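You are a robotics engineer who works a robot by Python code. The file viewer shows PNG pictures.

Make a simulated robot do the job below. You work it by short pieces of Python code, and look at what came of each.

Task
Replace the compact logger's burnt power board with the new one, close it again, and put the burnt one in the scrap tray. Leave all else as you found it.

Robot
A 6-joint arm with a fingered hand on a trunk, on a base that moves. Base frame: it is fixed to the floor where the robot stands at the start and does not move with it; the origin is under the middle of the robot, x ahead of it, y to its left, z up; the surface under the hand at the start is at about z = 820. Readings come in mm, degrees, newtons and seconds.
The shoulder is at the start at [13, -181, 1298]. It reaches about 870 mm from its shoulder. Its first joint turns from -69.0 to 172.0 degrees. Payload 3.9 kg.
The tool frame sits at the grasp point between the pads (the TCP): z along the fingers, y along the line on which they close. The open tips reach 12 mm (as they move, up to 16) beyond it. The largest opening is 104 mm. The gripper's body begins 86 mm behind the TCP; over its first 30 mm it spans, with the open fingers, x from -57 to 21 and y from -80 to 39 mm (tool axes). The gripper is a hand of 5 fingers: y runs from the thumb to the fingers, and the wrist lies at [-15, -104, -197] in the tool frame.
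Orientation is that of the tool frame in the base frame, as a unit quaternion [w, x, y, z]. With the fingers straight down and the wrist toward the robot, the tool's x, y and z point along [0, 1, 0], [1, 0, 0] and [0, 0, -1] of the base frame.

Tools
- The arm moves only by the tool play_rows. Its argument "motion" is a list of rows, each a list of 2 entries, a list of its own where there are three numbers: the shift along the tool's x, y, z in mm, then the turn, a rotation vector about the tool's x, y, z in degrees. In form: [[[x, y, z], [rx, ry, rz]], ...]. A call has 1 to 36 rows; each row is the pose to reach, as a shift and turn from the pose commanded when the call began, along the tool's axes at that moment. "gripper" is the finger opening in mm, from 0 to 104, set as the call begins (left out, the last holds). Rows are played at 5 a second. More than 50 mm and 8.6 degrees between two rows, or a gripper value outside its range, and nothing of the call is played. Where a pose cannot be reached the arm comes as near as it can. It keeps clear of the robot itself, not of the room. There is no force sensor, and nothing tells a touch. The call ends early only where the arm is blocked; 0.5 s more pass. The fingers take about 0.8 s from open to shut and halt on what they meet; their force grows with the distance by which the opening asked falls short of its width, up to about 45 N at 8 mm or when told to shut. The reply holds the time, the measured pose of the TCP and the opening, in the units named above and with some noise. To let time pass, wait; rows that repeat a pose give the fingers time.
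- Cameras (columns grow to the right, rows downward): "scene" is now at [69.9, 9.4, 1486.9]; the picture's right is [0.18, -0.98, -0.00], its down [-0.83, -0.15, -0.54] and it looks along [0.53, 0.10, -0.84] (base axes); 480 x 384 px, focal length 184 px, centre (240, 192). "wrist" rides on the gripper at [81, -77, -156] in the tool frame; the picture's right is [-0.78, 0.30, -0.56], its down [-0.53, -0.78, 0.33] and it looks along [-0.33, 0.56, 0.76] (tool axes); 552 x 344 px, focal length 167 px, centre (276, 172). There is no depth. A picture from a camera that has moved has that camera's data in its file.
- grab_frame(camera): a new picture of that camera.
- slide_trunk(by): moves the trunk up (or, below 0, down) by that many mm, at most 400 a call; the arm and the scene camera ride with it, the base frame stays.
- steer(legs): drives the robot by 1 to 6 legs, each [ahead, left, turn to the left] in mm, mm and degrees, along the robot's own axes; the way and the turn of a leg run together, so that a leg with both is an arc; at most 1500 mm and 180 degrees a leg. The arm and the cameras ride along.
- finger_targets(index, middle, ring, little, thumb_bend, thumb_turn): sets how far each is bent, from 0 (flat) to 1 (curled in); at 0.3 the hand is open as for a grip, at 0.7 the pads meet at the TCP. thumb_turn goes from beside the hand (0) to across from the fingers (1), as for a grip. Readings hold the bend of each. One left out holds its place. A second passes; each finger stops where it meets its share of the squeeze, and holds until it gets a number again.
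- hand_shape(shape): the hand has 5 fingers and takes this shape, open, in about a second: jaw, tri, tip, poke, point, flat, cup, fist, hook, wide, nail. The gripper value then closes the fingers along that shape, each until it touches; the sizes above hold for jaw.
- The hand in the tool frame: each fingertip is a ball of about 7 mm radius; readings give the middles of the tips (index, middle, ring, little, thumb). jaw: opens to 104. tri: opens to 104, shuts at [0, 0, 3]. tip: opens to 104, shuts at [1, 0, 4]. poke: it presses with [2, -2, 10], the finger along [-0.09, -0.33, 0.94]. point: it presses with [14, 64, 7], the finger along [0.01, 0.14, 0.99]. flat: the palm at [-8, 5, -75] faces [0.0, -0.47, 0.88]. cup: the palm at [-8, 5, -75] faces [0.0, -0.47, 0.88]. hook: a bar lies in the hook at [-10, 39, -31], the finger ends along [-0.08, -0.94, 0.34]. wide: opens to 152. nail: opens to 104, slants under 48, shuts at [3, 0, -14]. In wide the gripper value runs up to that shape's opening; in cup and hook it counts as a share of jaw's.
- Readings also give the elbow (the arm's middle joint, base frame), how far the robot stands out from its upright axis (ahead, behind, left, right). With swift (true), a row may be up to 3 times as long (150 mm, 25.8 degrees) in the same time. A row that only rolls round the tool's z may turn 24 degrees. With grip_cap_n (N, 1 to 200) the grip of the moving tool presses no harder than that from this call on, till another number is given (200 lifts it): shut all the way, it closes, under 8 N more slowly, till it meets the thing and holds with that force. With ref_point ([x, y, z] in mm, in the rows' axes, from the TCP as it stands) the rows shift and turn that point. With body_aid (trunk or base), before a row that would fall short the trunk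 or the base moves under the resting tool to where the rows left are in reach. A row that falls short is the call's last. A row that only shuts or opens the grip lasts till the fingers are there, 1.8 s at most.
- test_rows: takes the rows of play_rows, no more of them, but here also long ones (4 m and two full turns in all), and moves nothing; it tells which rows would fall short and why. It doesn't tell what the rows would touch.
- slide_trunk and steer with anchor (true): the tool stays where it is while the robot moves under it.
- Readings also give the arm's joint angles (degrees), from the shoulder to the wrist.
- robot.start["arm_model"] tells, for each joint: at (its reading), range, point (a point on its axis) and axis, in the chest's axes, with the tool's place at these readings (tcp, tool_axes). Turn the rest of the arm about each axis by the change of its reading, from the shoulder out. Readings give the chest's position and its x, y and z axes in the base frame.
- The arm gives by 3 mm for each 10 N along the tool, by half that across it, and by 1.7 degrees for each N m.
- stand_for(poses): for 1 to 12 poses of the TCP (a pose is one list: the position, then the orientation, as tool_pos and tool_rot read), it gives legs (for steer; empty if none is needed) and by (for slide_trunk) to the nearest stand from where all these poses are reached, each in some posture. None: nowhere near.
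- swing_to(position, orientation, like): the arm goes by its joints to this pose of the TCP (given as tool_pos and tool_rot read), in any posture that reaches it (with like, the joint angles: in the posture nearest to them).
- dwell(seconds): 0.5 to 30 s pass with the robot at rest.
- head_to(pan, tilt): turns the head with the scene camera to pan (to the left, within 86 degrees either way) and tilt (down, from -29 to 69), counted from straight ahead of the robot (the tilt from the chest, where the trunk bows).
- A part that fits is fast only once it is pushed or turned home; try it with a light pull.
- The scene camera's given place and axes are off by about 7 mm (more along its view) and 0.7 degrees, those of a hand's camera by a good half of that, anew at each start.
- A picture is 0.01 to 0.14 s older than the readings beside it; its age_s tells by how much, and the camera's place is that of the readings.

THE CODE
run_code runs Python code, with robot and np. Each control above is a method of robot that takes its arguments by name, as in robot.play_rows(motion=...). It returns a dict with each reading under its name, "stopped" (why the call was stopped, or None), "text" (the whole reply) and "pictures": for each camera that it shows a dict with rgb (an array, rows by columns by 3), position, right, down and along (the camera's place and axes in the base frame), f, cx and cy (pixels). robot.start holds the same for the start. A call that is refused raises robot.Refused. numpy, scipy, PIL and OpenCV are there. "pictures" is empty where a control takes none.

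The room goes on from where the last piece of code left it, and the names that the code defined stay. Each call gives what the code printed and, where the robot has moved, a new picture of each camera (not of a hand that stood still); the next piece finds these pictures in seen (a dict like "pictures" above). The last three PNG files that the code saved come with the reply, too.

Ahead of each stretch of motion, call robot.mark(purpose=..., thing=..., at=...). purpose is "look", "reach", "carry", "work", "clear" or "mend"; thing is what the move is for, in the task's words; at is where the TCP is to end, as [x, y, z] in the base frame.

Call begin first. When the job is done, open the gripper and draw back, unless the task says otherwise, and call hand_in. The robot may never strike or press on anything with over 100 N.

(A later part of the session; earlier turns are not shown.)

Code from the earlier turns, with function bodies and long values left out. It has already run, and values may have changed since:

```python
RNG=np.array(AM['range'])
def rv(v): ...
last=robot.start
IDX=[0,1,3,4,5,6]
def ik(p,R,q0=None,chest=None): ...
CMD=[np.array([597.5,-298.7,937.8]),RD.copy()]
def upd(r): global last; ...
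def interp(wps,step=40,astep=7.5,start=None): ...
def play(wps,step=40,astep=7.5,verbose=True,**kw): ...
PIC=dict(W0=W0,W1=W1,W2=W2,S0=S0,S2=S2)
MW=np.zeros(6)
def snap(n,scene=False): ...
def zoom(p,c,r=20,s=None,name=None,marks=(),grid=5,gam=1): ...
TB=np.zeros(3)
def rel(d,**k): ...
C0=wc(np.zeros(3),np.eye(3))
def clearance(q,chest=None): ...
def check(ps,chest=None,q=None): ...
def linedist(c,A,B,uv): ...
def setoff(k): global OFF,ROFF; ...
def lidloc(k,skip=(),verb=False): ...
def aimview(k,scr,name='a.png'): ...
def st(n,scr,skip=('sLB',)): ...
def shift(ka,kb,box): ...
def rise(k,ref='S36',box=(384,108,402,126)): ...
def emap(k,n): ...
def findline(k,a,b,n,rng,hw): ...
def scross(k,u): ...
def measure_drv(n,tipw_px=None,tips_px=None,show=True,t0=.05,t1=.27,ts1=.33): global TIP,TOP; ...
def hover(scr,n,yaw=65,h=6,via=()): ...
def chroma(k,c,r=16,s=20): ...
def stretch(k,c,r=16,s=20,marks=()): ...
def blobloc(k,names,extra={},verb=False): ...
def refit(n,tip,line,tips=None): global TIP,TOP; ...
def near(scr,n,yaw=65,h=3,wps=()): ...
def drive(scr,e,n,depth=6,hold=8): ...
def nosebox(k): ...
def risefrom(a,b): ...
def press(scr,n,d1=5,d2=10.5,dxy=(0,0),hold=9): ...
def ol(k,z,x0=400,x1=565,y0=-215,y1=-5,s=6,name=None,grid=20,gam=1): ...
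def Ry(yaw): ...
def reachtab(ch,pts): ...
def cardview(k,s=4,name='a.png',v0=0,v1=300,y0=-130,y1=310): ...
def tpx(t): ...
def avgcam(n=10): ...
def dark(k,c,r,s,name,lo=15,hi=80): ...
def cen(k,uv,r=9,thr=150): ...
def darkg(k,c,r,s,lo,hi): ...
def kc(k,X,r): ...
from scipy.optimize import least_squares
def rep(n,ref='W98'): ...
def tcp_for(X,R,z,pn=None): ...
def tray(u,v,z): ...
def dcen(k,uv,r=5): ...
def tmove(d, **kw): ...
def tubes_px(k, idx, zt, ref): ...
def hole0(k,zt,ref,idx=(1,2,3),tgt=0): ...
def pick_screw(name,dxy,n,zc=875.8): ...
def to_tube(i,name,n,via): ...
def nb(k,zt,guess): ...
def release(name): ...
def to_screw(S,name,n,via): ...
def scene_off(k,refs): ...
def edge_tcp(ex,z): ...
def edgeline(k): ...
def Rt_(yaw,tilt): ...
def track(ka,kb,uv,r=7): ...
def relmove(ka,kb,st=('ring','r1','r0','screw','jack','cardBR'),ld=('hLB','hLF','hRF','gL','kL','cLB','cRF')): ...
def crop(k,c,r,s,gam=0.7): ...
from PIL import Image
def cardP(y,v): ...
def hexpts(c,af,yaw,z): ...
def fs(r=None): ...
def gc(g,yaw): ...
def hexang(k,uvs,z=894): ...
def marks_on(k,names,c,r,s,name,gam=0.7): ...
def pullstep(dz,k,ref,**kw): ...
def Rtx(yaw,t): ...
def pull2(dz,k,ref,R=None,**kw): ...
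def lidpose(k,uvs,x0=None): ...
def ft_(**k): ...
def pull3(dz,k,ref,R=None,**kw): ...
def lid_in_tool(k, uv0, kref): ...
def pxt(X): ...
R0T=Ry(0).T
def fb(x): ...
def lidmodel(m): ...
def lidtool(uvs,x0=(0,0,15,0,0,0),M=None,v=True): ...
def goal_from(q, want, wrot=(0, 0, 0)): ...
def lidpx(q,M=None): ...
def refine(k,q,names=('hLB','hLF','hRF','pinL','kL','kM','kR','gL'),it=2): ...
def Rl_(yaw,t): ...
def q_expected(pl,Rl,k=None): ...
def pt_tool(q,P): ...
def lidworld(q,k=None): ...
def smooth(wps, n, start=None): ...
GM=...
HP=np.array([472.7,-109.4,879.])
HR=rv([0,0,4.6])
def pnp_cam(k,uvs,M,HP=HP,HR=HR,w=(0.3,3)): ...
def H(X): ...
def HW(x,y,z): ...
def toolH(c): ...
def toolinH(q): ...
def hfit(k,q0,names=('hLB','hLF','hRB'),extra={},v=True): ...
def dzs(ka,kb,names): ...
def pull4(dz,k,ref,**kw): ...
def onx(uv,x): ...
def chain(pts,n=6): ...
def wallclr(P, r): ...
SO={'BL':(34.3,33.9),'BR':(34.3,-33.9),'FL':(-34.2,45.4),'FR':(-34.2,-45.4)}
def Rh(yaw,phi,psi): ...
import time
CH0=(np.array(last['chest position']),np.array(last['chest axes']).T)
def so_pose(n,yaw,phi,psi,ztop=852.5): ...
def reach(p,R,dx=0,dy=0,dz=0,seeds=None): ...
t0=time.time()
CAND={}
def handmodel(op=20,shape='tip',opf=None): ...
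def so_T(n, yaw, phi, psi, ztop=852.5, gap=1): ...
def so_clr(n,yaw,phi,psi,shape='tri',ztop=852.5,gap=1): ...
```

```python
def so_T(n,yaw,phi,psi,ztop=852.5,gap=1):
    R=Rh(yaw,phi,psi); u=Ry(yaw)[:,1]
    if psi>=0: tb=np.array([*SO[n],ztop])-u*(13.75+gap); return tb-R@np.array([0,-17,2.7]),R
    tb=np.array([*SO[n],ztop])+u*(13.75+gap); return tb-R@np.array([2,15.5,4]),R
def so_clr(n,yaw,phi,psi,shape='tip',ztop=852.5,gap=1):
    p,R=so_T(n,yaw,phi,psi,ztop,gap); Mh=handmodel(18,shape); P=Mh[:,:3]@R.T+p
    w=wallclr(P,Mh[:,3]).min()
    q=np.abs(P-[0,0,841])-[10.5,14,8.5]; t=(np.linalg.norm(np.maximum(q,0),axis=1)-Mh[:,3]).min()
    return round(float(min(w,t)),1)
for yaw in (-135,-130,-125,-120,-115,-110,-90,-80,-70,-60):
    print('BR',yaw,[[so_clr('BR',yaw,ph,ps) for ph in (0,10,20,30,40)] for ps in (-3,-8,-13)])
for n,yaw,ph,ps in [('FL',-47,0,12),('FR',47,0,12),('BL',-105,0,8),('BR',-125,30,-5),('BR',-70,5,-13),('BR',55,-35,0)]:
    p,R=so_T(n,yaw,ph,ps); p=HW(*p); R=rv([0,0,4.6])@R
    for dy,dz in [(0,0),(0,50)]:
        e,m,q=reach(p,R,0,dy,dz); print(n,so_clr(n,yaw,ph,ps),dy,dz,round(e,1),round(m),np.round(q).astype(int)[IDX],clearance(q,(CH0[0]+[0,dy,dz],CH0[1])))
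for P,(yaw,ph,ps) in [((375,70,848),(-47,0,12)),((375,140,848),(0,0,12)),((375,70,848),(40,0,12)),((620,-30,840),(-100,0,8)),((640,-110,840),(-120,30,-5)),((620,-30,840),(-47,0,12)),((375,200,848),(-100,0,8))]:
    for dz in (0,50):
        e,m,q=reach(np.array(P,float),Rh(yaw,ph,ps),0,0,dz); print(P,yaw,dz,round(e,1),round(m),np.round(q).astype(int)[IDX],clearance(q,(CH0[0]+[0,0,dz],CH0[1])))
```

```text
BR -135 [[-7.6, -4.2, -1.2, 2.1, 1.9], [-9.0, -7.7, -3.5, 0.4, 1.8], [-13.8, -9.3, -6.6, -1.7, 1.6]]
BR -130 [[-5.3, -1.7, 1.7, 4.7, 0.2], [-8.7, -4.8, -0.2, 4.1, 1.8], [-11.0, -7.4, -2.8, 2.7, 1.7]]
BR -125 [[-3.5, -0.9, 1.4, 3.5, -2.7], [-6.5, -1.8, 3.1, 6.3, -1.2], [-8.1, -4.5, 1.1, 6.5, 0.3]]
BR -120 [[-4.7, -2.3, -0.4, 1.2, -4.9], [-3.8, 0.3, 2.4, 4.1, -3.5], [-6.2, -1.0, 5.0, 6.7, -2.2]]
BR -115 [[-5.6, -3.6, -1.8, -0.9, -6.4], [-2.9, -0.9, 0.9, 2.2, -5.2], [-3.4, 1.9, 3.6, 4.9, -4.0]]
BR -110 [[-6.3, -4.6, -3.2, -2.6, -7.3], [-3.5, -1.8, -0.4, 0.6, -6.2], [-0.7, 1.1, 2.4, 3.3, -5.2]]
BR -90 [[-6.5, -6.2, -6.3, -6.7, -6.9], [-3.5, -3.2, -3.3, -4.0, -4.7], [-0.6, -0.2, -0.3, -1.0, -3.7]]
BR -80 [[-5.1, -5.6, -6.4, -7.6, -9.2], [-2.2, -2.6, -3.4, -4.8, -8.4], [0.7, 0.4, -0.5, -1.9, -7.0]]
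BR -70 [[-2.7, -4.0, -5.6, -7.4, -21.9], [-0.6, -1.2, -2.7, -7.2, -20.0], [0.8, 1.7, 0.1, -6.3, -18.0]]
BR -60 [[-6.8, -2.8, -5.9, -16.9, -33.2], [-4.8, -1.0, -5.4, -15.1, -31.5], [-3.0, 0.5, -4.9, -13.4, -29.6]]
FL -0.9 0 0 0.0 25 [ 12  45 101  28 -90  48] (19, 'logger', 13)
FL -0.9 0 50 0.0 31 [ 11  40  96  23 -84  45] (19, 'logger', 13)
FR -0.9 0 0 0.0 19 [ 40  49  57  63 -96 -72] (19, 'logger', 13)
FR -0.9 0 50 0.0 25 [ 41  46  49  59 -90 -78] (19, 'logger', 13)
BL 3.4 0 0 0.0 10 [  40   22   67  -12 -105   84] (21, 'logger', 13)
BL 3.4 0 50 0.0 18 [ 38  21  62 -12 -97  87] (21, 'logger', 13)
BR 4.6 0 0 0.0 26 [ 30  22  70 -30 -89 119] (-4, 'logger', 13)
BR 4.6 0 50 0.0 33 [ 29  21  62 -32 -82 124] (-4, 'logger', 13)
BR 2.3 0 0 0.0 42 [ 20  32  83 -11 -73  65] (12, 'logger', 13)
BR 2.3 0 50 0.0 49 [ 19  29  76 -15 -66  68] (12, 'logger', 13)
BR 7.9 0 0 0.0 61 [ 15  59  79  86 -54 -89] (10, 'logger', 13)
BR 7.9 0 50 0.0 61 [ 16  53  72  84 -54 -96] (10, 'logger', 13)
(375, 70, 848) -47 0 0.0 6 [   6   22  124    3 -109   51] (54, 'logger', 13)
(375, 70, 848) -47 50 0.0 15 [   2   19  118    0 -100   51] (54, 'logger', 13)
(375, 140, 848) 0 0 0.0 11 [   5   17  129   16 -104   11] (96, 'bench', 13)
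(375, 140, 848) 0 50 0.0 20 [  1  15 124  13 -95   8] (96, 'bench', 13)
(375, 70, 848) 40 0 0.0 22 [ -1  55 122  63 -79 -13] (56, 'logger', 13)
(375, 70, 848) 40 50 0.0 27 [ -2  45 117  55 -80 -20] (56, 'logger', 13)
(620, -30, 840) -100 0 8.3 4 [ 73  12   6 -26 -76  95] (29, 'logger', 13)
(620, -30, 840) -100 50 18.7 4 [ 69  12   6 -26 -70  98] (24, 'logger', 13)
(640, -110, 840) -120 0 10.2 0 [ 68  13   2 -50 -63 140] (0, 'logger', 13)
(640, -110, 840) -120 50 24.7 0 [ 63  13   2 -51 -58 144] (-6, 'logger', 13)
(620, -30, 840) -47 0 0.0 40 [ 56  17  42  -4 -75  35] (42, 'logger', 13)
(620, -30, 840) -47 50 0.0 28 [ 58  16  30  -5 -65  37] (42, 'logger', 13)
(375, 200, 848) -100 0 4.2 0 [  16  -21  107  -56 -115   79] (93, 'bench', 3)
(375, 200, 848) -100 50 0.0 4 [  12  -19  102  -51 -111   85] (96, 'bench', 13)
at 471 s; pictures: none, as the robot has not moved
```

```python
for P in [(600,-20),(600,-70),(600,-120),(650,-20),(650,-70)]:
    s=''
    for yaw,ph,ps in [(-70,0,8),(-47,0,10),(-20,0,10),(10,0,12),(47,0,12),(55,-35,0),(20,-35,0)]:
        e,m,q=reach(np.array([*P,838.]),Rh(yaw,ph,ps)); s+=f' {yaw}/{ph}:{e:.0f},{m:.0f},e{q[3]:.0f}'
    print(P,s)
print(R0T,TB,MW)
```

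```text
(600, -20)  -70/0:0,31,e50 -47/0:0,35,e56 -20/0:0,37,e60 10/0:0,36,e50 47/0:5,15,e17 55/-35:0,54,e80 20/-35:0,42,e81
(600, -70)  -70/0:0,37,e41 -47/0:0,40,e47 -20/0:0,42,e49 10/0:0,28,e30 47/0:23,16,e18 55/-35:0,54,e71 20/-35:0,48,e76
(600, -120)  -70/0:0,19,e21 -47/0:0,28,e30 -20/0:0,26,e28 10/0:16,15,e17 47/0:43,16,e18 55/-35:0,54,e58 20/-35:0,53,e69
(650, -20)  -70/0:3,4,e6 -47/0:0,22,e24 -20/0:0,27,e29 10/0:12,13,e15 47/0:37,15,e17 55/-35:0,50,e63 20/-35:0,39,e65
(650, -70)  -70/0:15,5,e7 -47/0:10,7,e9 -20/0:11,11,e13 10/0:28,13,e15 47/0:54,15,e17 55/-35:0,49,e51 20/-35:0,44,e59
[[ 0.  1.  0.]
 [ 1.  0.  0.]
 [ 0.  0. -1.]] [0. 0. 0.] [ 0.48 -0.01 -8.96 -0.19 -0.02 -0.03]
at 471 s; pictures: none, as the robot has not moved
```

```python
def so_W(n,yaw,phi,psi,**k):
    p,R=so_T(n,yaw,phi,psi,**k); return HW(*p),rv([0,0,4.6])@R
SOP={'BL':(-103,0,8),'FL':(-47,0,12),'FR':(47,0,12),'BR':(55,-35,0)}
p,R=so_W('BL',*SOP['BL']); print(p)
robot.mark(purpose='reach',thing='back-left standoff',at=[float(v) for v in p])
upd(robot.hand_shape(shape='tip')); fs()
play(smooth([(p+[0,0,40],R)],8),gripper=22,grip_cap_n=200); fs()
snap('242'); zoom('W242',(270,210),(80,60),name='a.png')
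print(last['fingertips'])
```

```text
[503.81 -75.29 852.81]
t 471.4 p [477.2, -108.5, 915.2] w 102.3 bend [0.31, 0.91, 0.95, 0.96, 0.33, 0.97] I [ 1.  57.3  3.6] M [ -9.1  -2.7 -43. ] T [  0.4 -59.1   1.6]
t 473.6 stop None pos [502.4 -74.8 893.7] err [-1.4  0.5  0.9] rerr [0.1 0.1 0.1] w 21.2 q [42.1, 23.5, 0.0, 73.0, -11.7, -110.5, 79.5]
t 473.6 p [502.4, -74.8, 893.7] w 21.2 bend [0.61, 0.93, 0.95, 0.96, 0.62, 1.0] I [ 0.4 18.6  4. ] M [ -9.3  -3.8 -47.1] T [ -0.2 -17.8   2.8]
a.png origin 190 150 scale 8
[[0.4, 18.6, 4.0], [-9.3, -3.8, -47.1], [-25.5, -7.3, -55.1], [-36.1, -7.8, -61.5], [-0.2, -17.8, 2.8]]
at 474 s; pictures: scene, wrist, a.png
```

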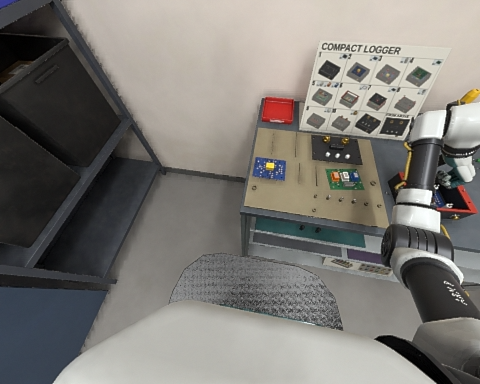

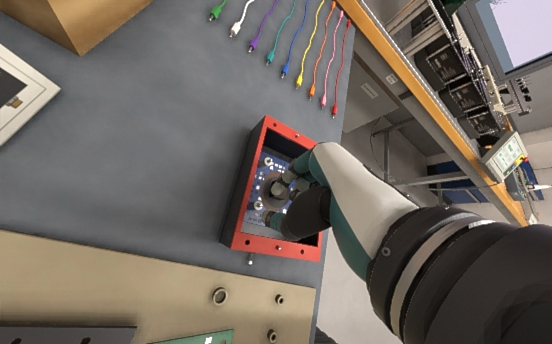

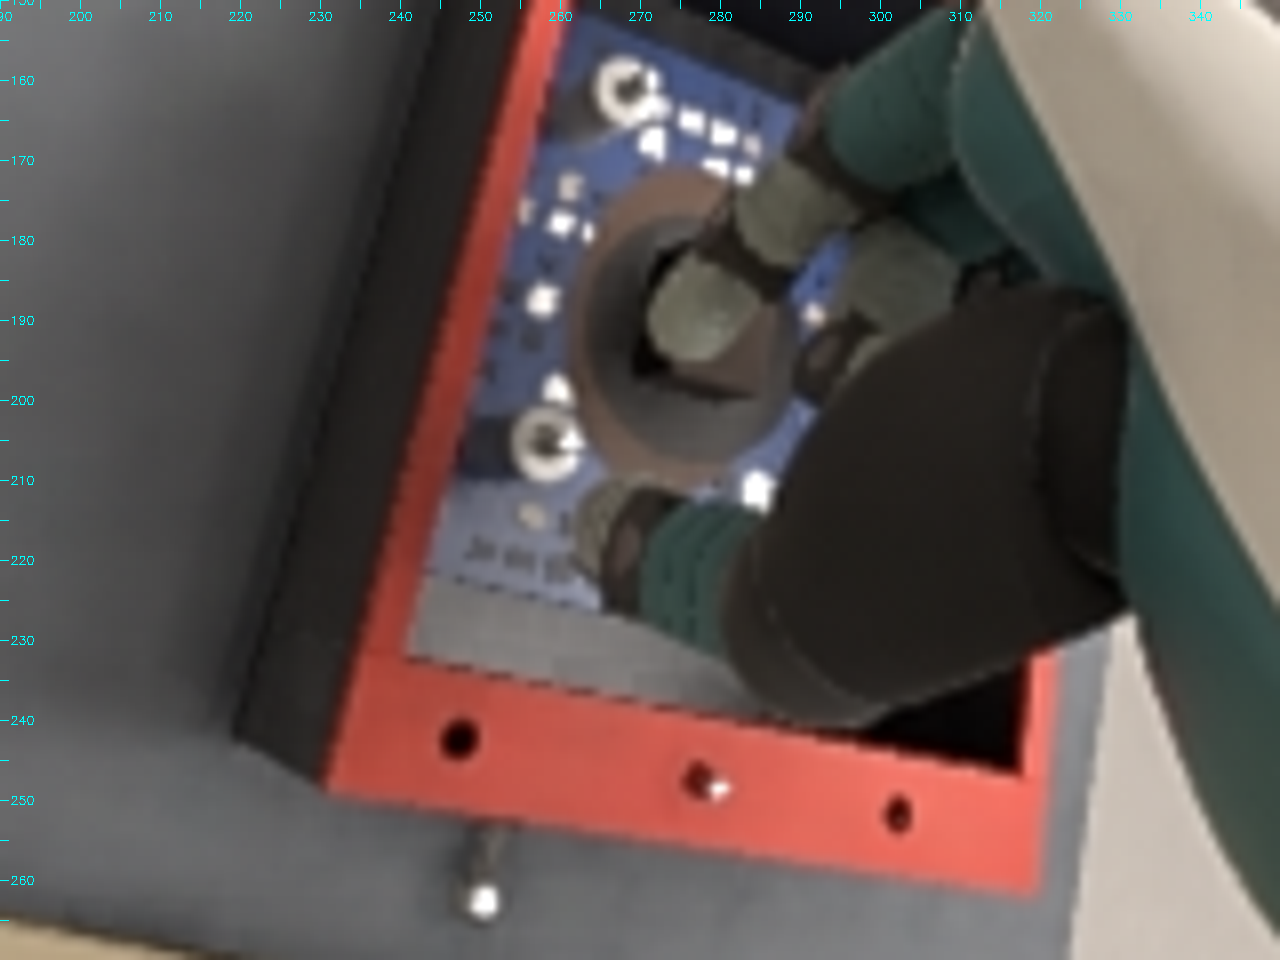

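```python
HM=dict(GM)
for n,v in SO.items(): HM['s'+n]=(v[0],v[1],-24.); HM['p'+n]=(v[0],v[1],-15.)
def hpose(k,names=('hLB','hLF','hRB','hRF'),extra={},show=None,cmd=None,wr=1.0):
    p,Rr=cmd or CMD; R0=Rr.T@HR; t0=Rr.T@(HP-p); x=np.zeros(6)
    piv=-R0.T@t0   # TCP in the housing frame
    def T(x,P): return (np.atleast_2d(P)-piv)@(R0@rv(x[3:])).T+R0@x[:3]
    for it in range(3):
        uvs=dict(extra)
        for n in names:
            c=dcen(k,pxt(T(x,np.array(HM[n],float)))[0]-.5,5)
            if c is not None: uvs[n]=c+.5
        P=np.array([HM[n] for n in uvs],float); U=np.array(list(uvs.values()),float)
        s=least_squares(lambda x:np.r_[(pxt(T(x,P))-U).ravel(),x[3:]*wr*0.5,x[:3]*0.03],x); x=s.x
    Rq=R0@rv(x[3:]); tcp=piv-rv(x[3:]).T@x[:3]
    print(k,'TCP in housing',np.round(tcp+[0,0,879],1),'cmd',np.round(piv+[0,0,879],1),'rot',np.round(x[3:],1),'res',np.round(np.abs(s.fun[:-6]).max(),2),list(uvs))
    f=lambda P:T(x,P)
    if show:
        rect=lambda a,b:np.array([(a,b,0),(a,-b,0),(-a,-b,0),(-a,b,0),(a,b,0)],float)
        mk=[pxt(f(rect(58,70.6))),pxt(f(rect(64.6,89.6)))]+[pxt(f(np.array(v,float)))[0] for n,v in HM.items() if n[0] in 'hsp']
        zoom(k,(275,200),(80,70),name=show,marks=mk)
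    return tcp+[0,0,879],f
tcp,f=hpose('W242',show='a.png')
print(tpx([.4,18.6,4]),tpx([-.2,-17.8,2.8]))
```

```text
W242 TCP in housing [ 37.5  33.3 914.7] cmd [ 33.7  31.5 892.8] rot [6.8 0.3 2.3] res 3.54 ['hLB', 'hLF', 'hRB', 'hRF']
a.png origin 195 130 scale 7
[277.1 188.8] [268.8 215.6]
at 474 s; pictures: a.png
```

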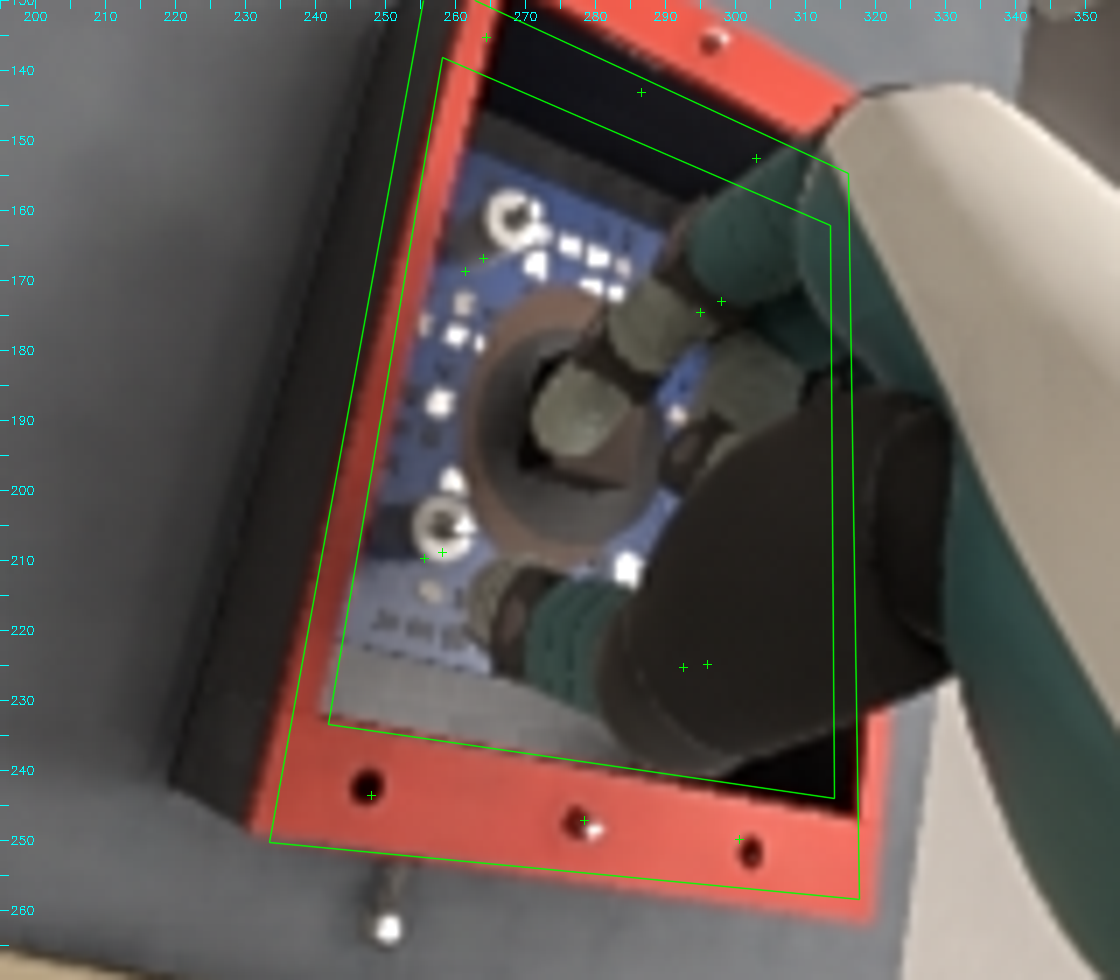

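```python
from scipy import ndimage as ni
def redness(k):
    a=PIC[k]['rgb'].astype('f4'); return (a[...,0]-0.5*(a[...,1]+a[...,2])),a
def samp(im,uv): return ni.map_coordinates(im,[uv[...,1]-.5,uv[...,0]-.5],order=1,mode='nearest')
GT=2.0; DIM=[58,70.6,64.6,89.6]
def hpose(k,extra={},show=None,cmd=None,wr=1.0,v=True,fitdim=False):
    p,Rr=cmd or CMD; R0=Rr.T@HR; t0=Rr.T@(HP-p); x=np.zeros(6); piv=-R0.T@t0
    red,a=redness(k); lum=a[...,0]; rn=red/(a[...,0]+25)
    def T(x,P): return (np.atleast_2d(P)-piv)@(R0@rv(x[3:])).T+R0@x[:3]
    dim=np.array(DIM+[GT])
    def EP(dim,cam):
        out=[]
        for inner,(A,B) in ((1,dim[:2]),(0,dim[2:4])):
            for ax in (0,1):
                for sg in (-1,1):
                    for s in np.linspace(-.9,.9,19):
                        P=np.array([sg*A,s*B,0.]) if ax==0 else np.array([s*A,sg*B,0.])
                        n=np.zeros(3); n[ax]=-sg if inner else sg   # away from the red
                        if (cam-P)@n>0: P[2]=-dim[4]
                        t=np.zeros(3); t[1-ax]=1
                        out.append((P,n,t))
        return [np.array(o) for o in zip(*out)]
    for it,rg in enumerate((4,2.5,1.5)):
        cam=(R0@rv(x[3:])).T@(C0['position']-R0@x[:3])+piv
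        P,N,Tn=EP(dim,cam); u=pxt(T(x,P)); ut=pxt(T(x,P+Tn))-u; un=pxt(T(x,P+N))-u
        ut/=np.linalg.norm(ut,axis=1)[:,None]; nn=np.c_[-ut[:,1],ut[:,0]]; nn*=np.sign((nn*un).sum(1))[:,None]
        ss=np.arange(-rg-1,rg+1.01,0.1); prof=samp(ni.gaussian_filter(red,0.5),u[:,None]+ss[None,:,None]*nn[:,None])
        g=-(prof[:,10:]-prof[:,:-10]); j=g.argmax(1); ok=(g.max(1)>18)&(j>0)&(j<g.shape[1]-1)
        gg=np.maximum(g-0.5*g.max(1)[:,None],0); off=(gg*ss[5:-5]).sum(1)/(gg.sum(1)+1e-9); ue=u+off[:,None]*nn
        uvs=dict(extra)
        for n in ('hLB','hLF','hRB','hRF'):
            u0=pxt(T(x,np.array(HM[n],float)))[0]; c=dcen(k,u0-.5,4)
            if c is None: continue
            c=c+.5; ring=c+3.2*np.c_[np.cos(np.arange(8)*.785),np.sin(np.arange(8)*.785)]
            if (samp(rn,ring)>0.3).sum()>=7 and np.linalg.norm(c-u0)<rg+1 and samp(lum,c[None])[0]<0.7*np.median(samp(lum,ring)): uvs[n]=c
        PP=np.array([HM[n] for n in uvs],float).reshape(-1,3); U=np.array(list(uvs.values()),float).reshape(-1,2)
        def f(y):
            Pq=EP(y[6:],cam)[0] if fitdim else P
            return np.r_[2*(pxt(T(y,PP))-U).ravel() if len(PP) else [],0.5*((pxt(T(y,Pq[ok]))-ue[ok])*nn[ok]).sum(1),y[3:6]*wr*0.5,y[:3]*0.03]
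        s=least_squares(f,np.r_[x,dim] if fitdim else x,loss='cauchy',f_scale=0.3); x=s.x[:6]
        if fitdim: dim=s.x[6:]
    tcp=piv-rv(x[3:]).T@x[:3]
    if v: print(k,'TCP in housing',np.round(tcp+[0,0,879],1),'cmd',np.round(piv+[0,0,879],1),'rot',np.round(x[3:],1),'med res',np.round(np.median(np.abs(s.fun[:-6]))*2,2),ok.sum(),list(uvs),np.round(dim,1) if fitdim else '')
    F_=lambda P:T(x,P)
    if show:
        rect=lambda a,b:np.array([(a,b,0),(a,-b,0),(-a,-b,0),(-a,b,0),(a,b,0)],float)
        mk=[pxt(F_(rect(*dim[:2]))),pxt(F_(rect(*dim[2:4])))]+[pxt(F_(np.array(v,float)))[0] for n,v in HM.items() if n[0] in 'hsp']
        zoom(k,(275,195),(85,70),name=show,marks=mk)
    return tcp+[0,0,879],F_
tcp,f=hpose('W242',show='a.png')
tcp,f=hpose('W242',fitdim=True)
tcp,f=hpose('W241',cmd=(np.array([477.68,-109,915]),Ry(-85.4)),fitdim=True,show='b.png')
```

```text
W242 TCP in housing [ 32.2  30.3 895.5] cmd [ 33.7  31.5 892.8] rot [-0.5  0.3 -0.1] med res 0.19 112 ['hLB', 'hLF', 'hRB'] 
a.png origin 190 125 scale 7
Traceback (most recent call last):
  File "code286", line 40, in hpose
    s=least_squares(f,np.r_[x,dim] if fitdim else x,loss='cauchy',f_scale=0.3); x=s.x[:6]
  File "code286", line 39, in f
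    return np.r_[2*(pxt(T(y,PP))-U).ravel() if len(PP) else [],0.5*((pxt(T(y,Pq[ok]))-ue[ok])*nn[ok]).sum(1),y[3:6]*wr*0.5,y[:3]*0.03]
                        ~^^^^^^
  File "code286", line 9, in T
    def T(x,P): return (np.atleast_2d(P)-piv)@(R0@rv(x[3:])).T+R0@x[:3]
                                                  ~~^^^^^^^
  File "code3", line 9, in rv
    def rv(v): return Rot.from_rotvec(np.radians(np.asarray(v,float))).as_matrix()
                      ~~~~~~~~~~~~~~~^^^^^^^^^^^^^^^^^^^^^^^^^^^^^^^^^
ValueError: Expected `rot_vec` to have shape (3,) or (N, 3), got (8,)
at 474 s; pictures: a.png
```

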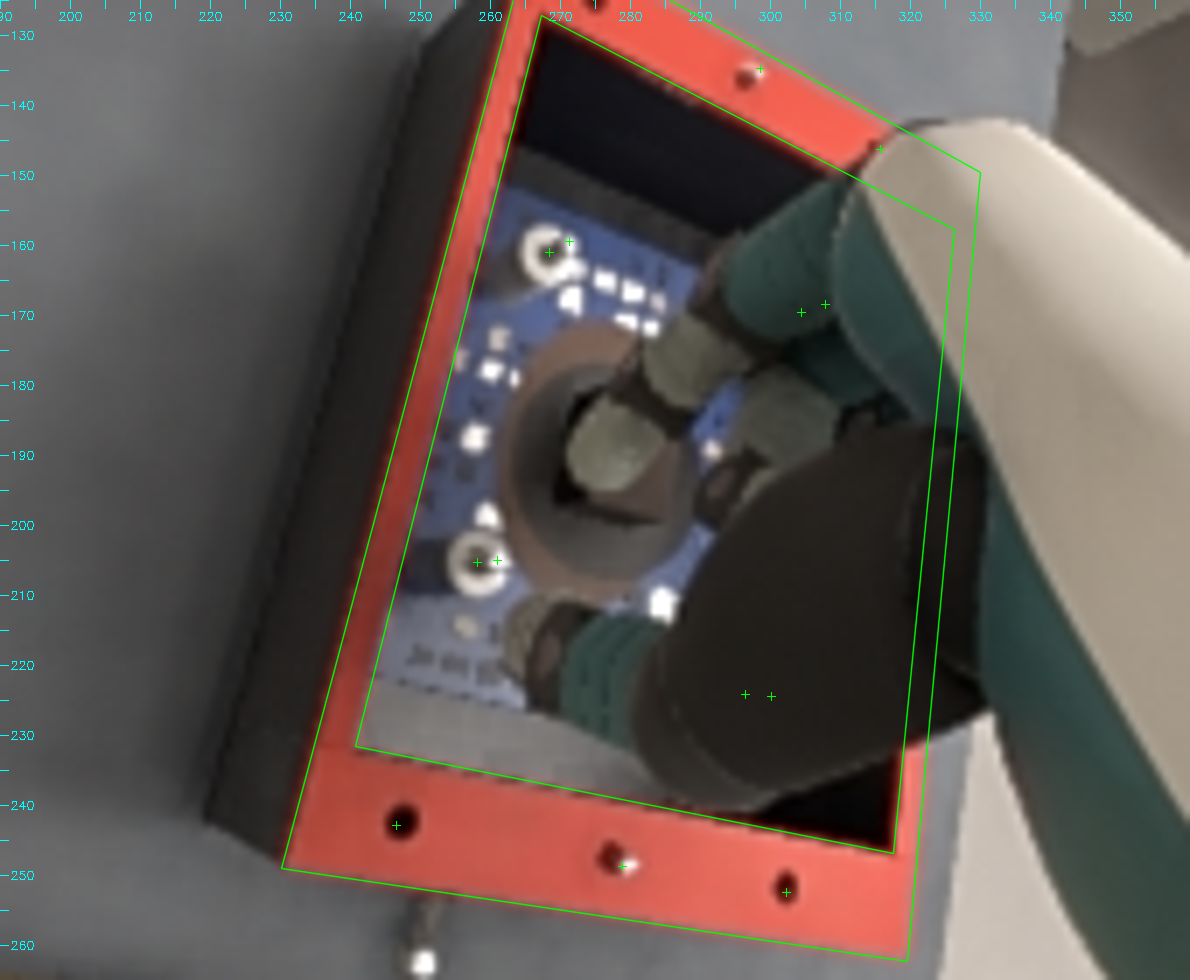

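```python
G=np.array([-1.4,1.9,6.4])
def so_delta(f,n,z=850.,bias=1.5):
    d=f(np.array([*SO[n],z-879]))[0]-G+[0,bias,0]; return CMD[1]@d
d=so_delta(f,'BL'); print(d)
tgt=CMD[0]+d
play(smooth([(tgt+[0,0,22],CMD[1]),(tgt,CMD[1])],6)); fs()
snap('243'); tcp,f=hpose('W243',show='a.png'); print(so_delta(f,'BL'))
zoom('W243',(273,203),(30,30),name='b.png')
```

```text
[  2.89   2.66 -39.14]
t 475.1 stop None pos [504.9 -72.  854. ] err [-1.8  0.6  0.3] rerr [0.1 0.1 0.1] w 21.8 q [39.9, 22.2, 0.0, 69.4, -11.8, -105.2, 82.0]
t 475.1 p [504.9, -72.0, 854.0] w 21.8 bend [0.6, 0.93, 0.95, 0.96, 0.61, 1.0] I [-0.3 19.1  4.3] M [ -9.3  -3.8 -47.1] T [  0.2 -19.2   2.8]
W243 TCP in housing [ 35.2  32.7 855.9] cmd [ 36.8  33.9 853.7] rot [-0.2 -0.1 -0.2] med res 0.23 117 ['hLB', 'hLF', 'hRB', 'hRF'] 
a.png origin 190 125 scale 7
[0.29 0.39 0.45]
b.png origin 243 173 scale 16
at 475 s; pictures: scene, wrist, a.png, b.png
```

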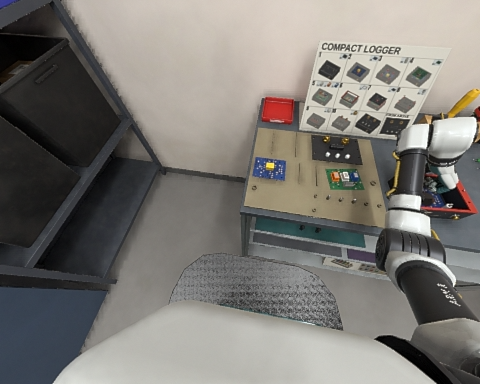

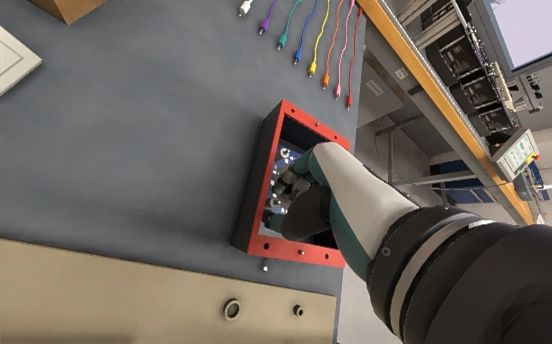

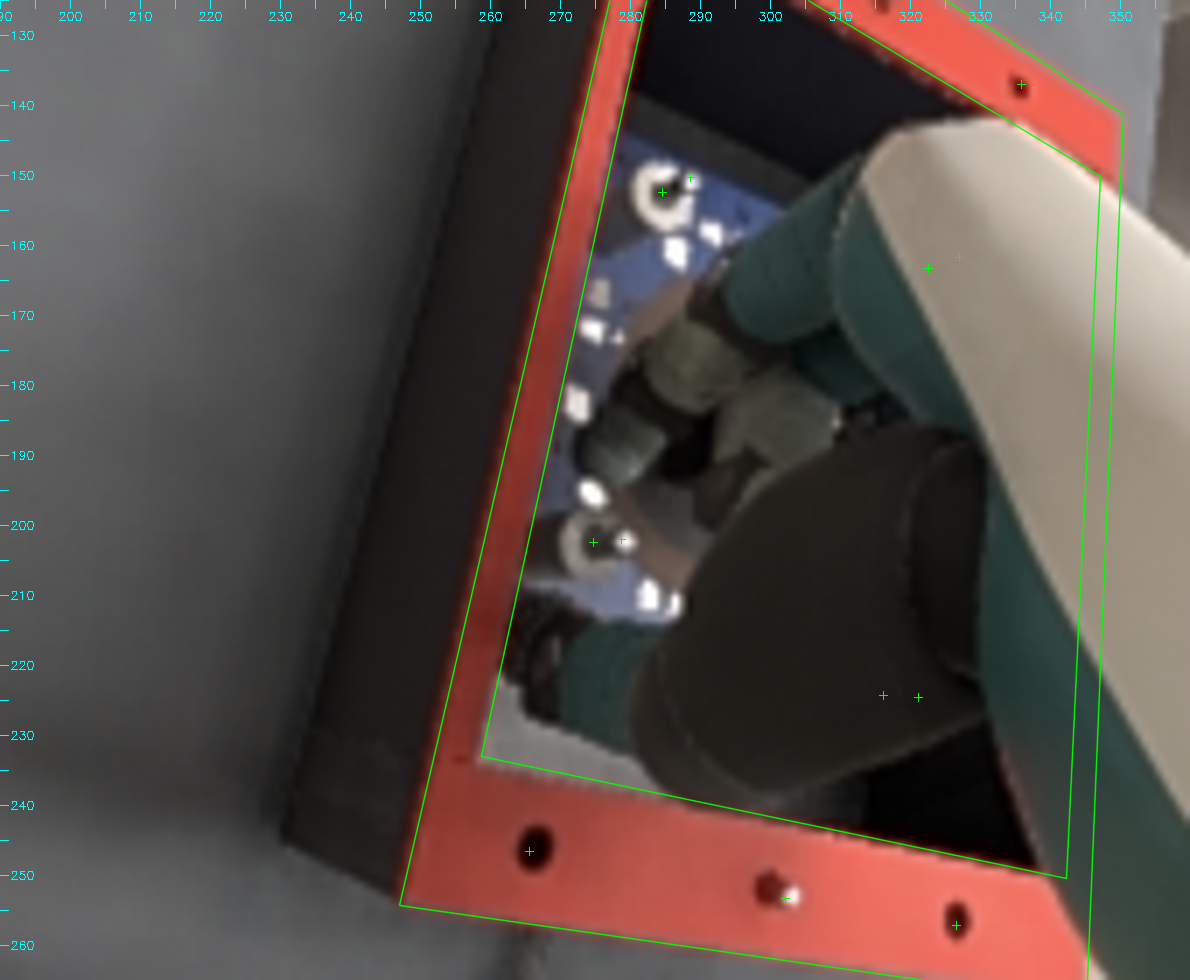

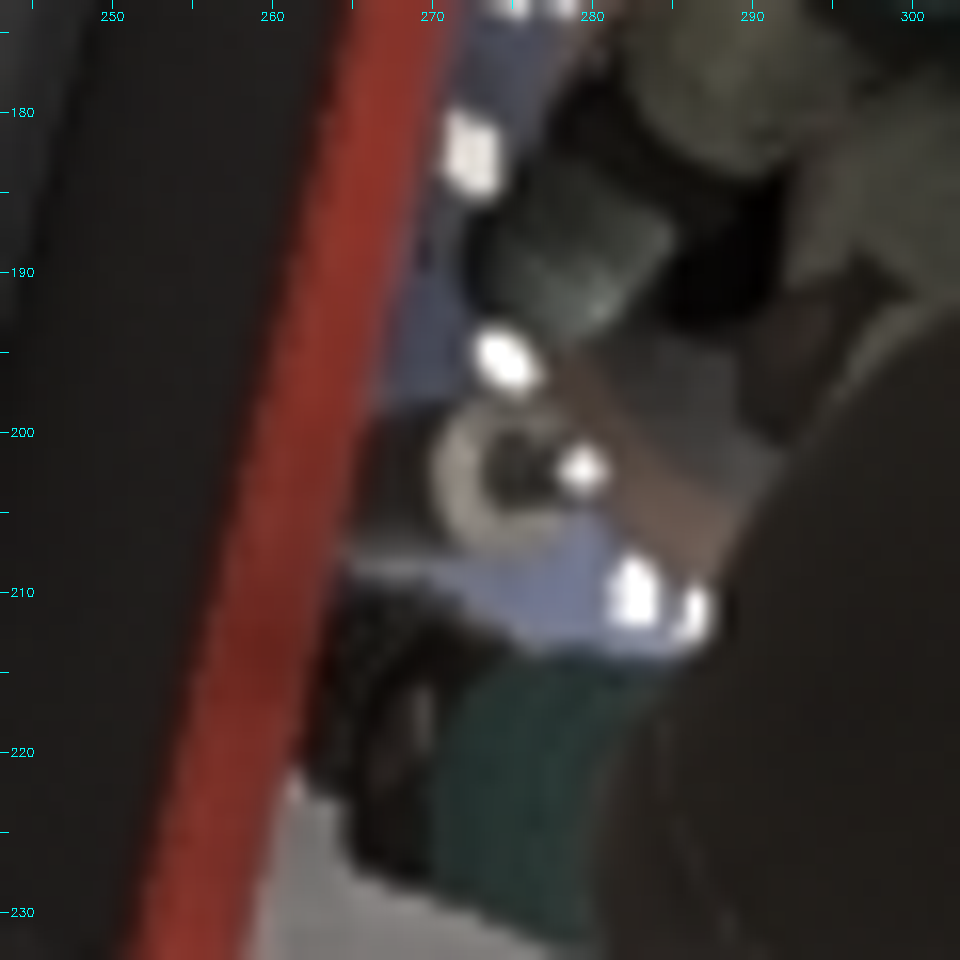

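```python
play([(CMD[0],CMD[1])],gripper=0,grip_cap_n=4); fs()
snap('244'); tcp,f=hpose('W244')
zoom('W244',(273,203),(30,30),name='b.png',gam=0.7)
```

```text
t 476.3 stop None pos [504.9 -72.3 854. ] err [-1.8  0.3  0.3] rerr [-0.1  0.1  0.1] w 11.3 q [39.9, 22.2, 0.0, 69.4, -11.9, -105.2, 82.0]
t 476.3 p [504.9, -72.3, 854.0] w 11.3 bend [0.67, 0.94, 0.97, 0.98, 0.65, 1.0] I [ 1.1 10.   4.3] M [ -8.7  -3.1 -49.9] T [ -0.2 -13.3   1.2]
W244 TCP in housing [ 35.1  32.4 855.7] cmd [ 36.8  33.9 853.7] rot [-0.2 -0.1 -0.2] med res 0.24 117 ['hLB', 'hLF', 'hRB', 'hRF'] 
b.png origin 243 173 scale 16
at 476 s; pictures: scene, wrist, b.png
```

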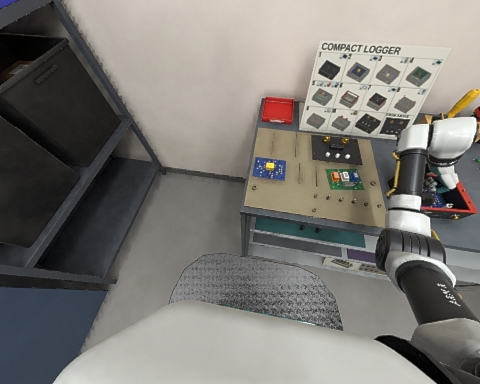

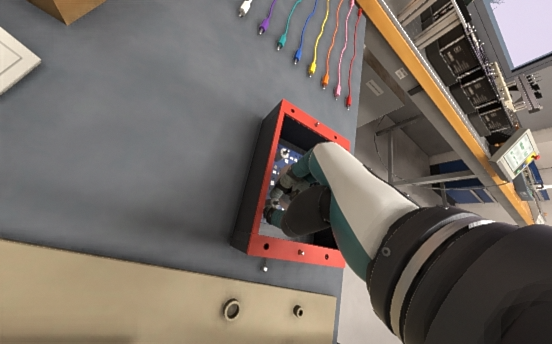

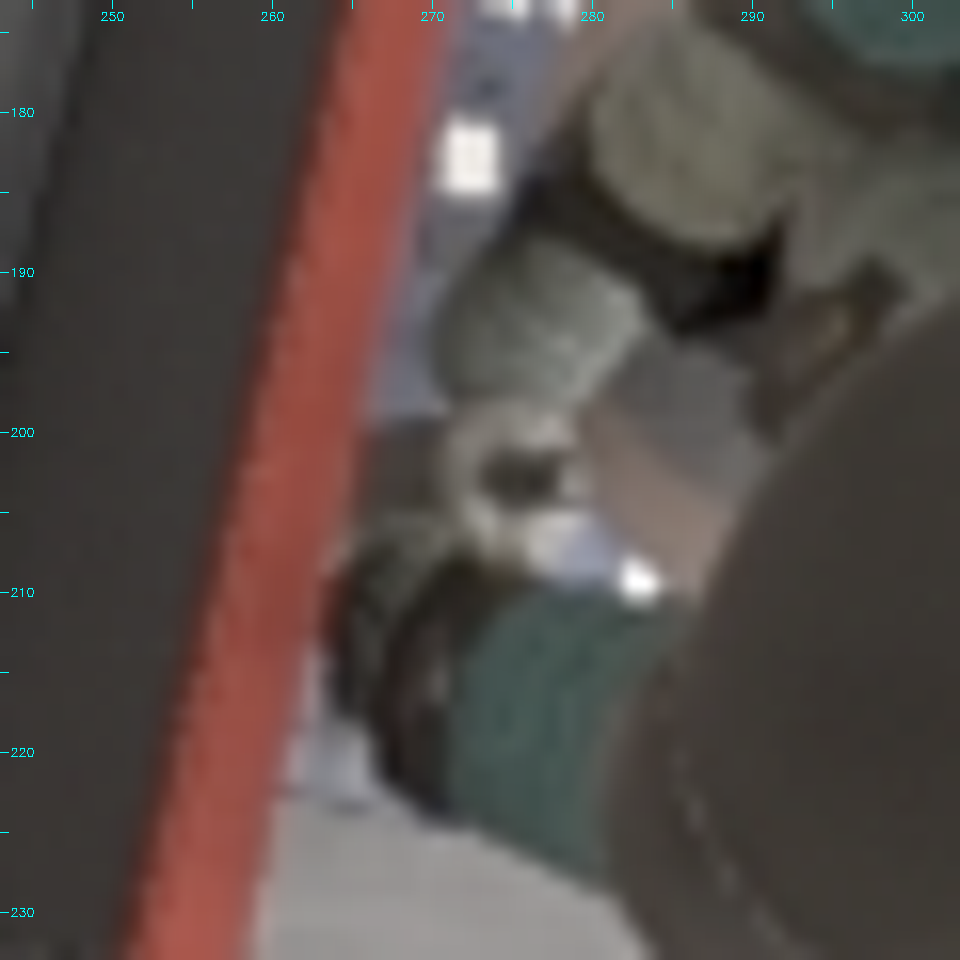

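```python
SGRIP={'BL':(CMD[0].copy(),CMD[1].copy(),tcp.copy(),'W244')}
robot.mark(purpose='carry',thing='back-left standoff',at=[600,-20,840])
p0=CMD[0].copy()
play([(p0+[0,0,z],CMD[1]) for z in (2,5,9,14)]); fs()
snap('245'); tcp,f=hpose('W245')
zoom('W245',(270,203),(30,30),name='b.png',gam=0.7)
```

```text
t 477.5 stop None pos [505.2 -73.3 867.9] err [-1.5 -0.7  0.2] rerr [-0.1  0.1  0.1] w 10.5 q [40.5, 22.5, 0.0, 70.8, -11.9, -107.1, 81.2]
t 477.5 p [505.2, -73.3, 867.9] w 10.5 bend [0.67, 0.98, 1.0, 1.0, 0.65, 1.0] I [ 0.7 11.3  4.2] M [ -9.4  -3.7 -55.4] T [ -0.2 -12.8   3.6]
W245 TCP in housing [ 34.8  32.7 869.6] cmd [ 36.8  33.9 867.7] rot [-0.3  0.2 -0.2] med res 0.21 112 ['hLB', 'hLF', 'hRB'] 
b.png origin 240 173 scale 16
at 477 s; pictures: scene, wrist, b.png
```

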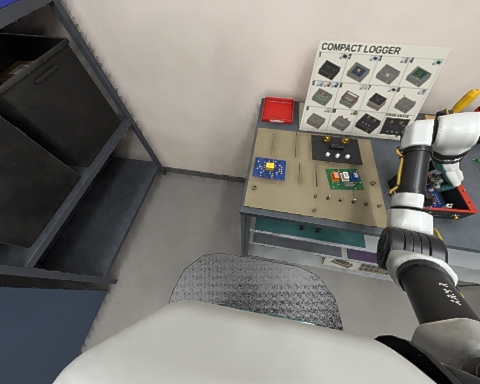

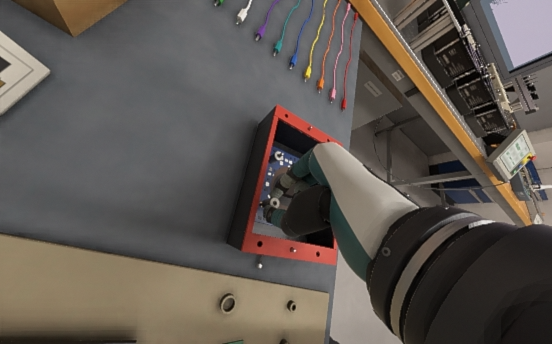

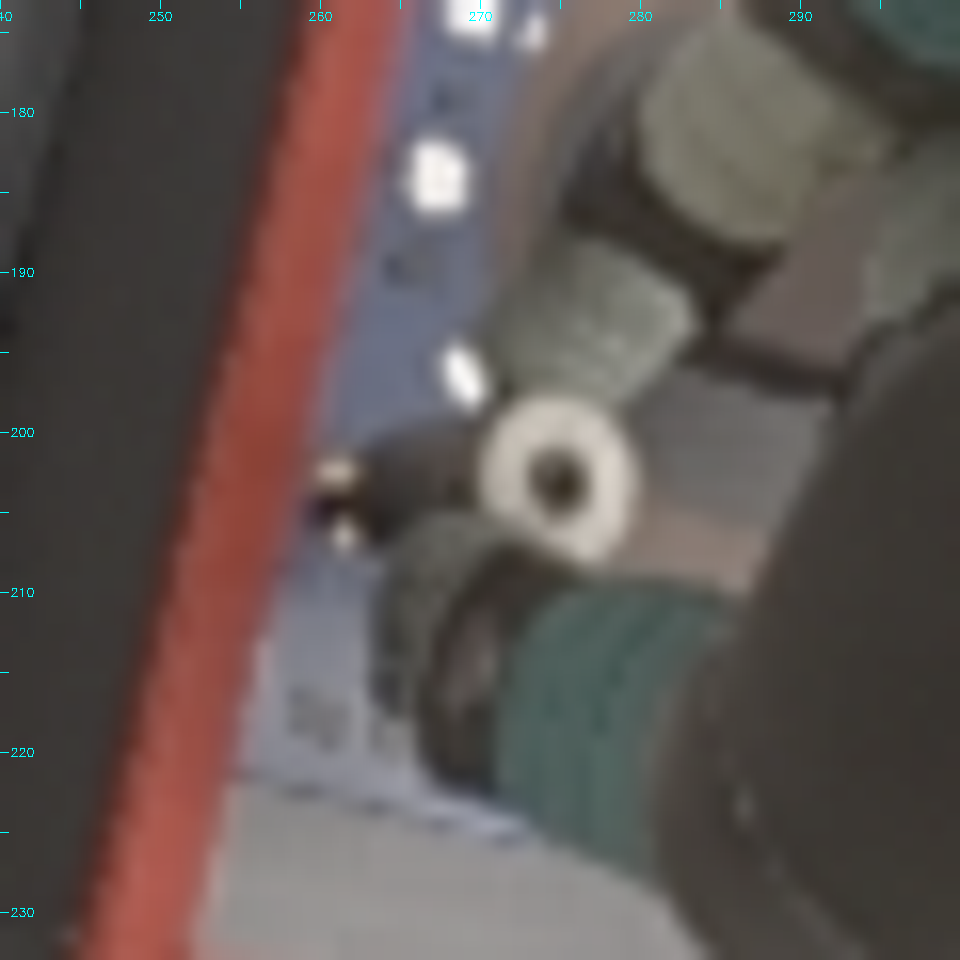

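```python
Rz=lambda a: rv([0,0,a])
R1=Rz(45)@CMD[1]
wps=[(np.r_[CMD[0][:2],905],CMD[1]),(np.array([520,-64,916.]),Rz(8)@CMD[1]),(np.array([575,-32,914.]),Rz(34)@CMD[1]),(np.array([598,-21,890.]),R1),(np.array([600,-20,847.]),R1)]
print(check(interp(wps)))
play(smooth(wps,15)); fs()
snap('246'); zoom('W246',(270,203),(30,30),name='b.png',gam=0.7)
```

```text
(0.0, 4.4, [47, 16, 58, -8, -82, 44], (28, 'logger', 13))
t 480.8 stop None pos [598.6 -19.6 848.5] err [-1.4  0.4  1.5] rerr [ 0.  -0.1 -0. ] w 10.6 q [46.8, 16.4, 0.0, 60.0, -8.3, -83.3, 44.0]
t 480.8 p [598.6, -19.6, 848.5] w 10.6 bend [0.67, 0.98, 1.0, 1.0, 0.65, 1.0] I [ 0.7 10.   3.8] M [ -9.4  -3.7 -55.4] T [ -0.2 -12.8   3.6]
b.png origin 240 173 scale 16
at 481 s; pictures: scene, wrist, b.png
```

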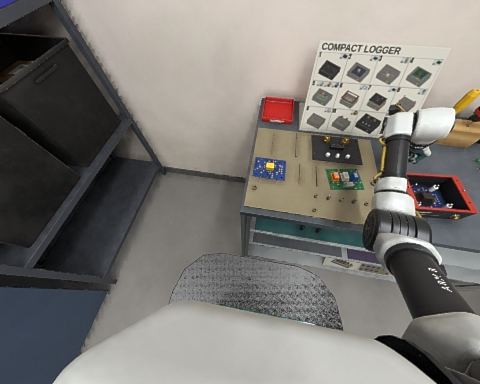

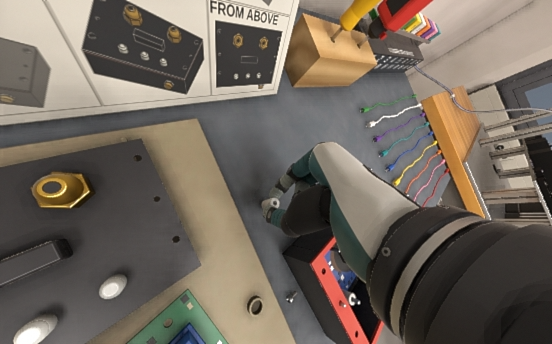

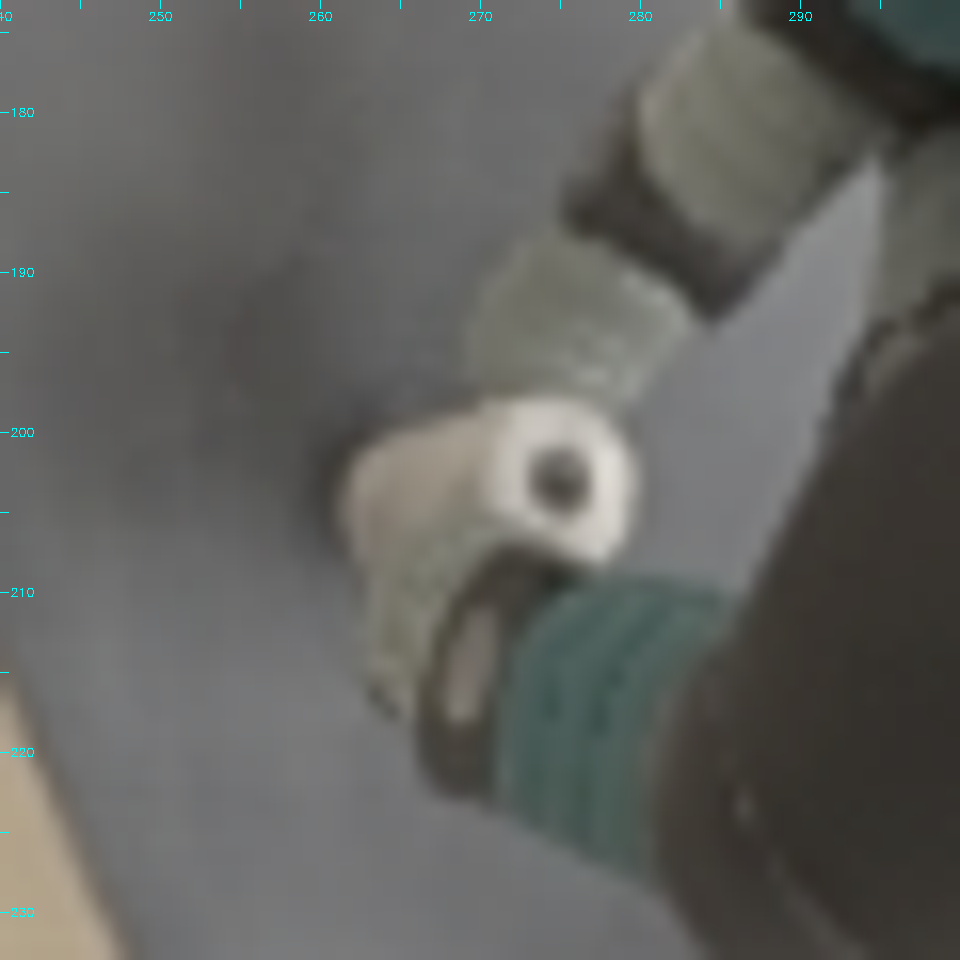

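```python
p0=CMD[0].copy()
play([(p0-[0,0,z],CMD[1]) for z in (4,6.5,7.5)]); fs()
snap('247'); a=zoom('W247',(270,203),(20,20),s=16,gam=0.7)
PARK={'BL':(CMD[0].copy(),CMD[1].copy(),np.array(last['tool_pos']))}
robot.mark(purpose='clear',thing='back-left standoff',at=[600,-20,900])
play([(CMD[0],CMD[1])],gripper=22); fs()
snap('248'); b=zoom('W248',(270,203),(20,20),s=16,gam=0.7)
Image.fromarray(np.hstack([a,b])).save('a.png')
```

```text
t 481.7 stop None pos [598.5 -18.6 841.4] err [-1.5  1.4  1.9] rerr [-0.1 -0.1 -0. ] w 10.3 q [46.5, 16.4, 0.0, 59.3, -8.4, -82.2, 44.3]
t 481.7 p [598.5, -18.6, 841.4] w 10.3 bend [0.67, 0.98, 1.0, 1.0, 0.65, 1.0] I [ 0.7 10.   3.8] M [ -9.4  -3.7 -55.4] T [ -0.2 -12.8   3.6]
t 483.1 stop None pos [598.9 -20.3 841.3] err [-1.1 -0.3  1.8] rerr [-0.   0.  -0.1] w 23.3 q [46.4, 16.4, 0.0, 59.3, -8.4, -82.2, 44.3]
t 483.1 p [598.9, -20.3, 841.3] w 23.3 bend [0.61, 0.94, 0.96, 0.97, 0.61, 1.0] I [ 0.3 18.5  4.8] M [ -8.1  -5.2 -49.2] T [  0.1 -19.5   3. ]
at 483 s; pictures: scene, wrist, a.png
```

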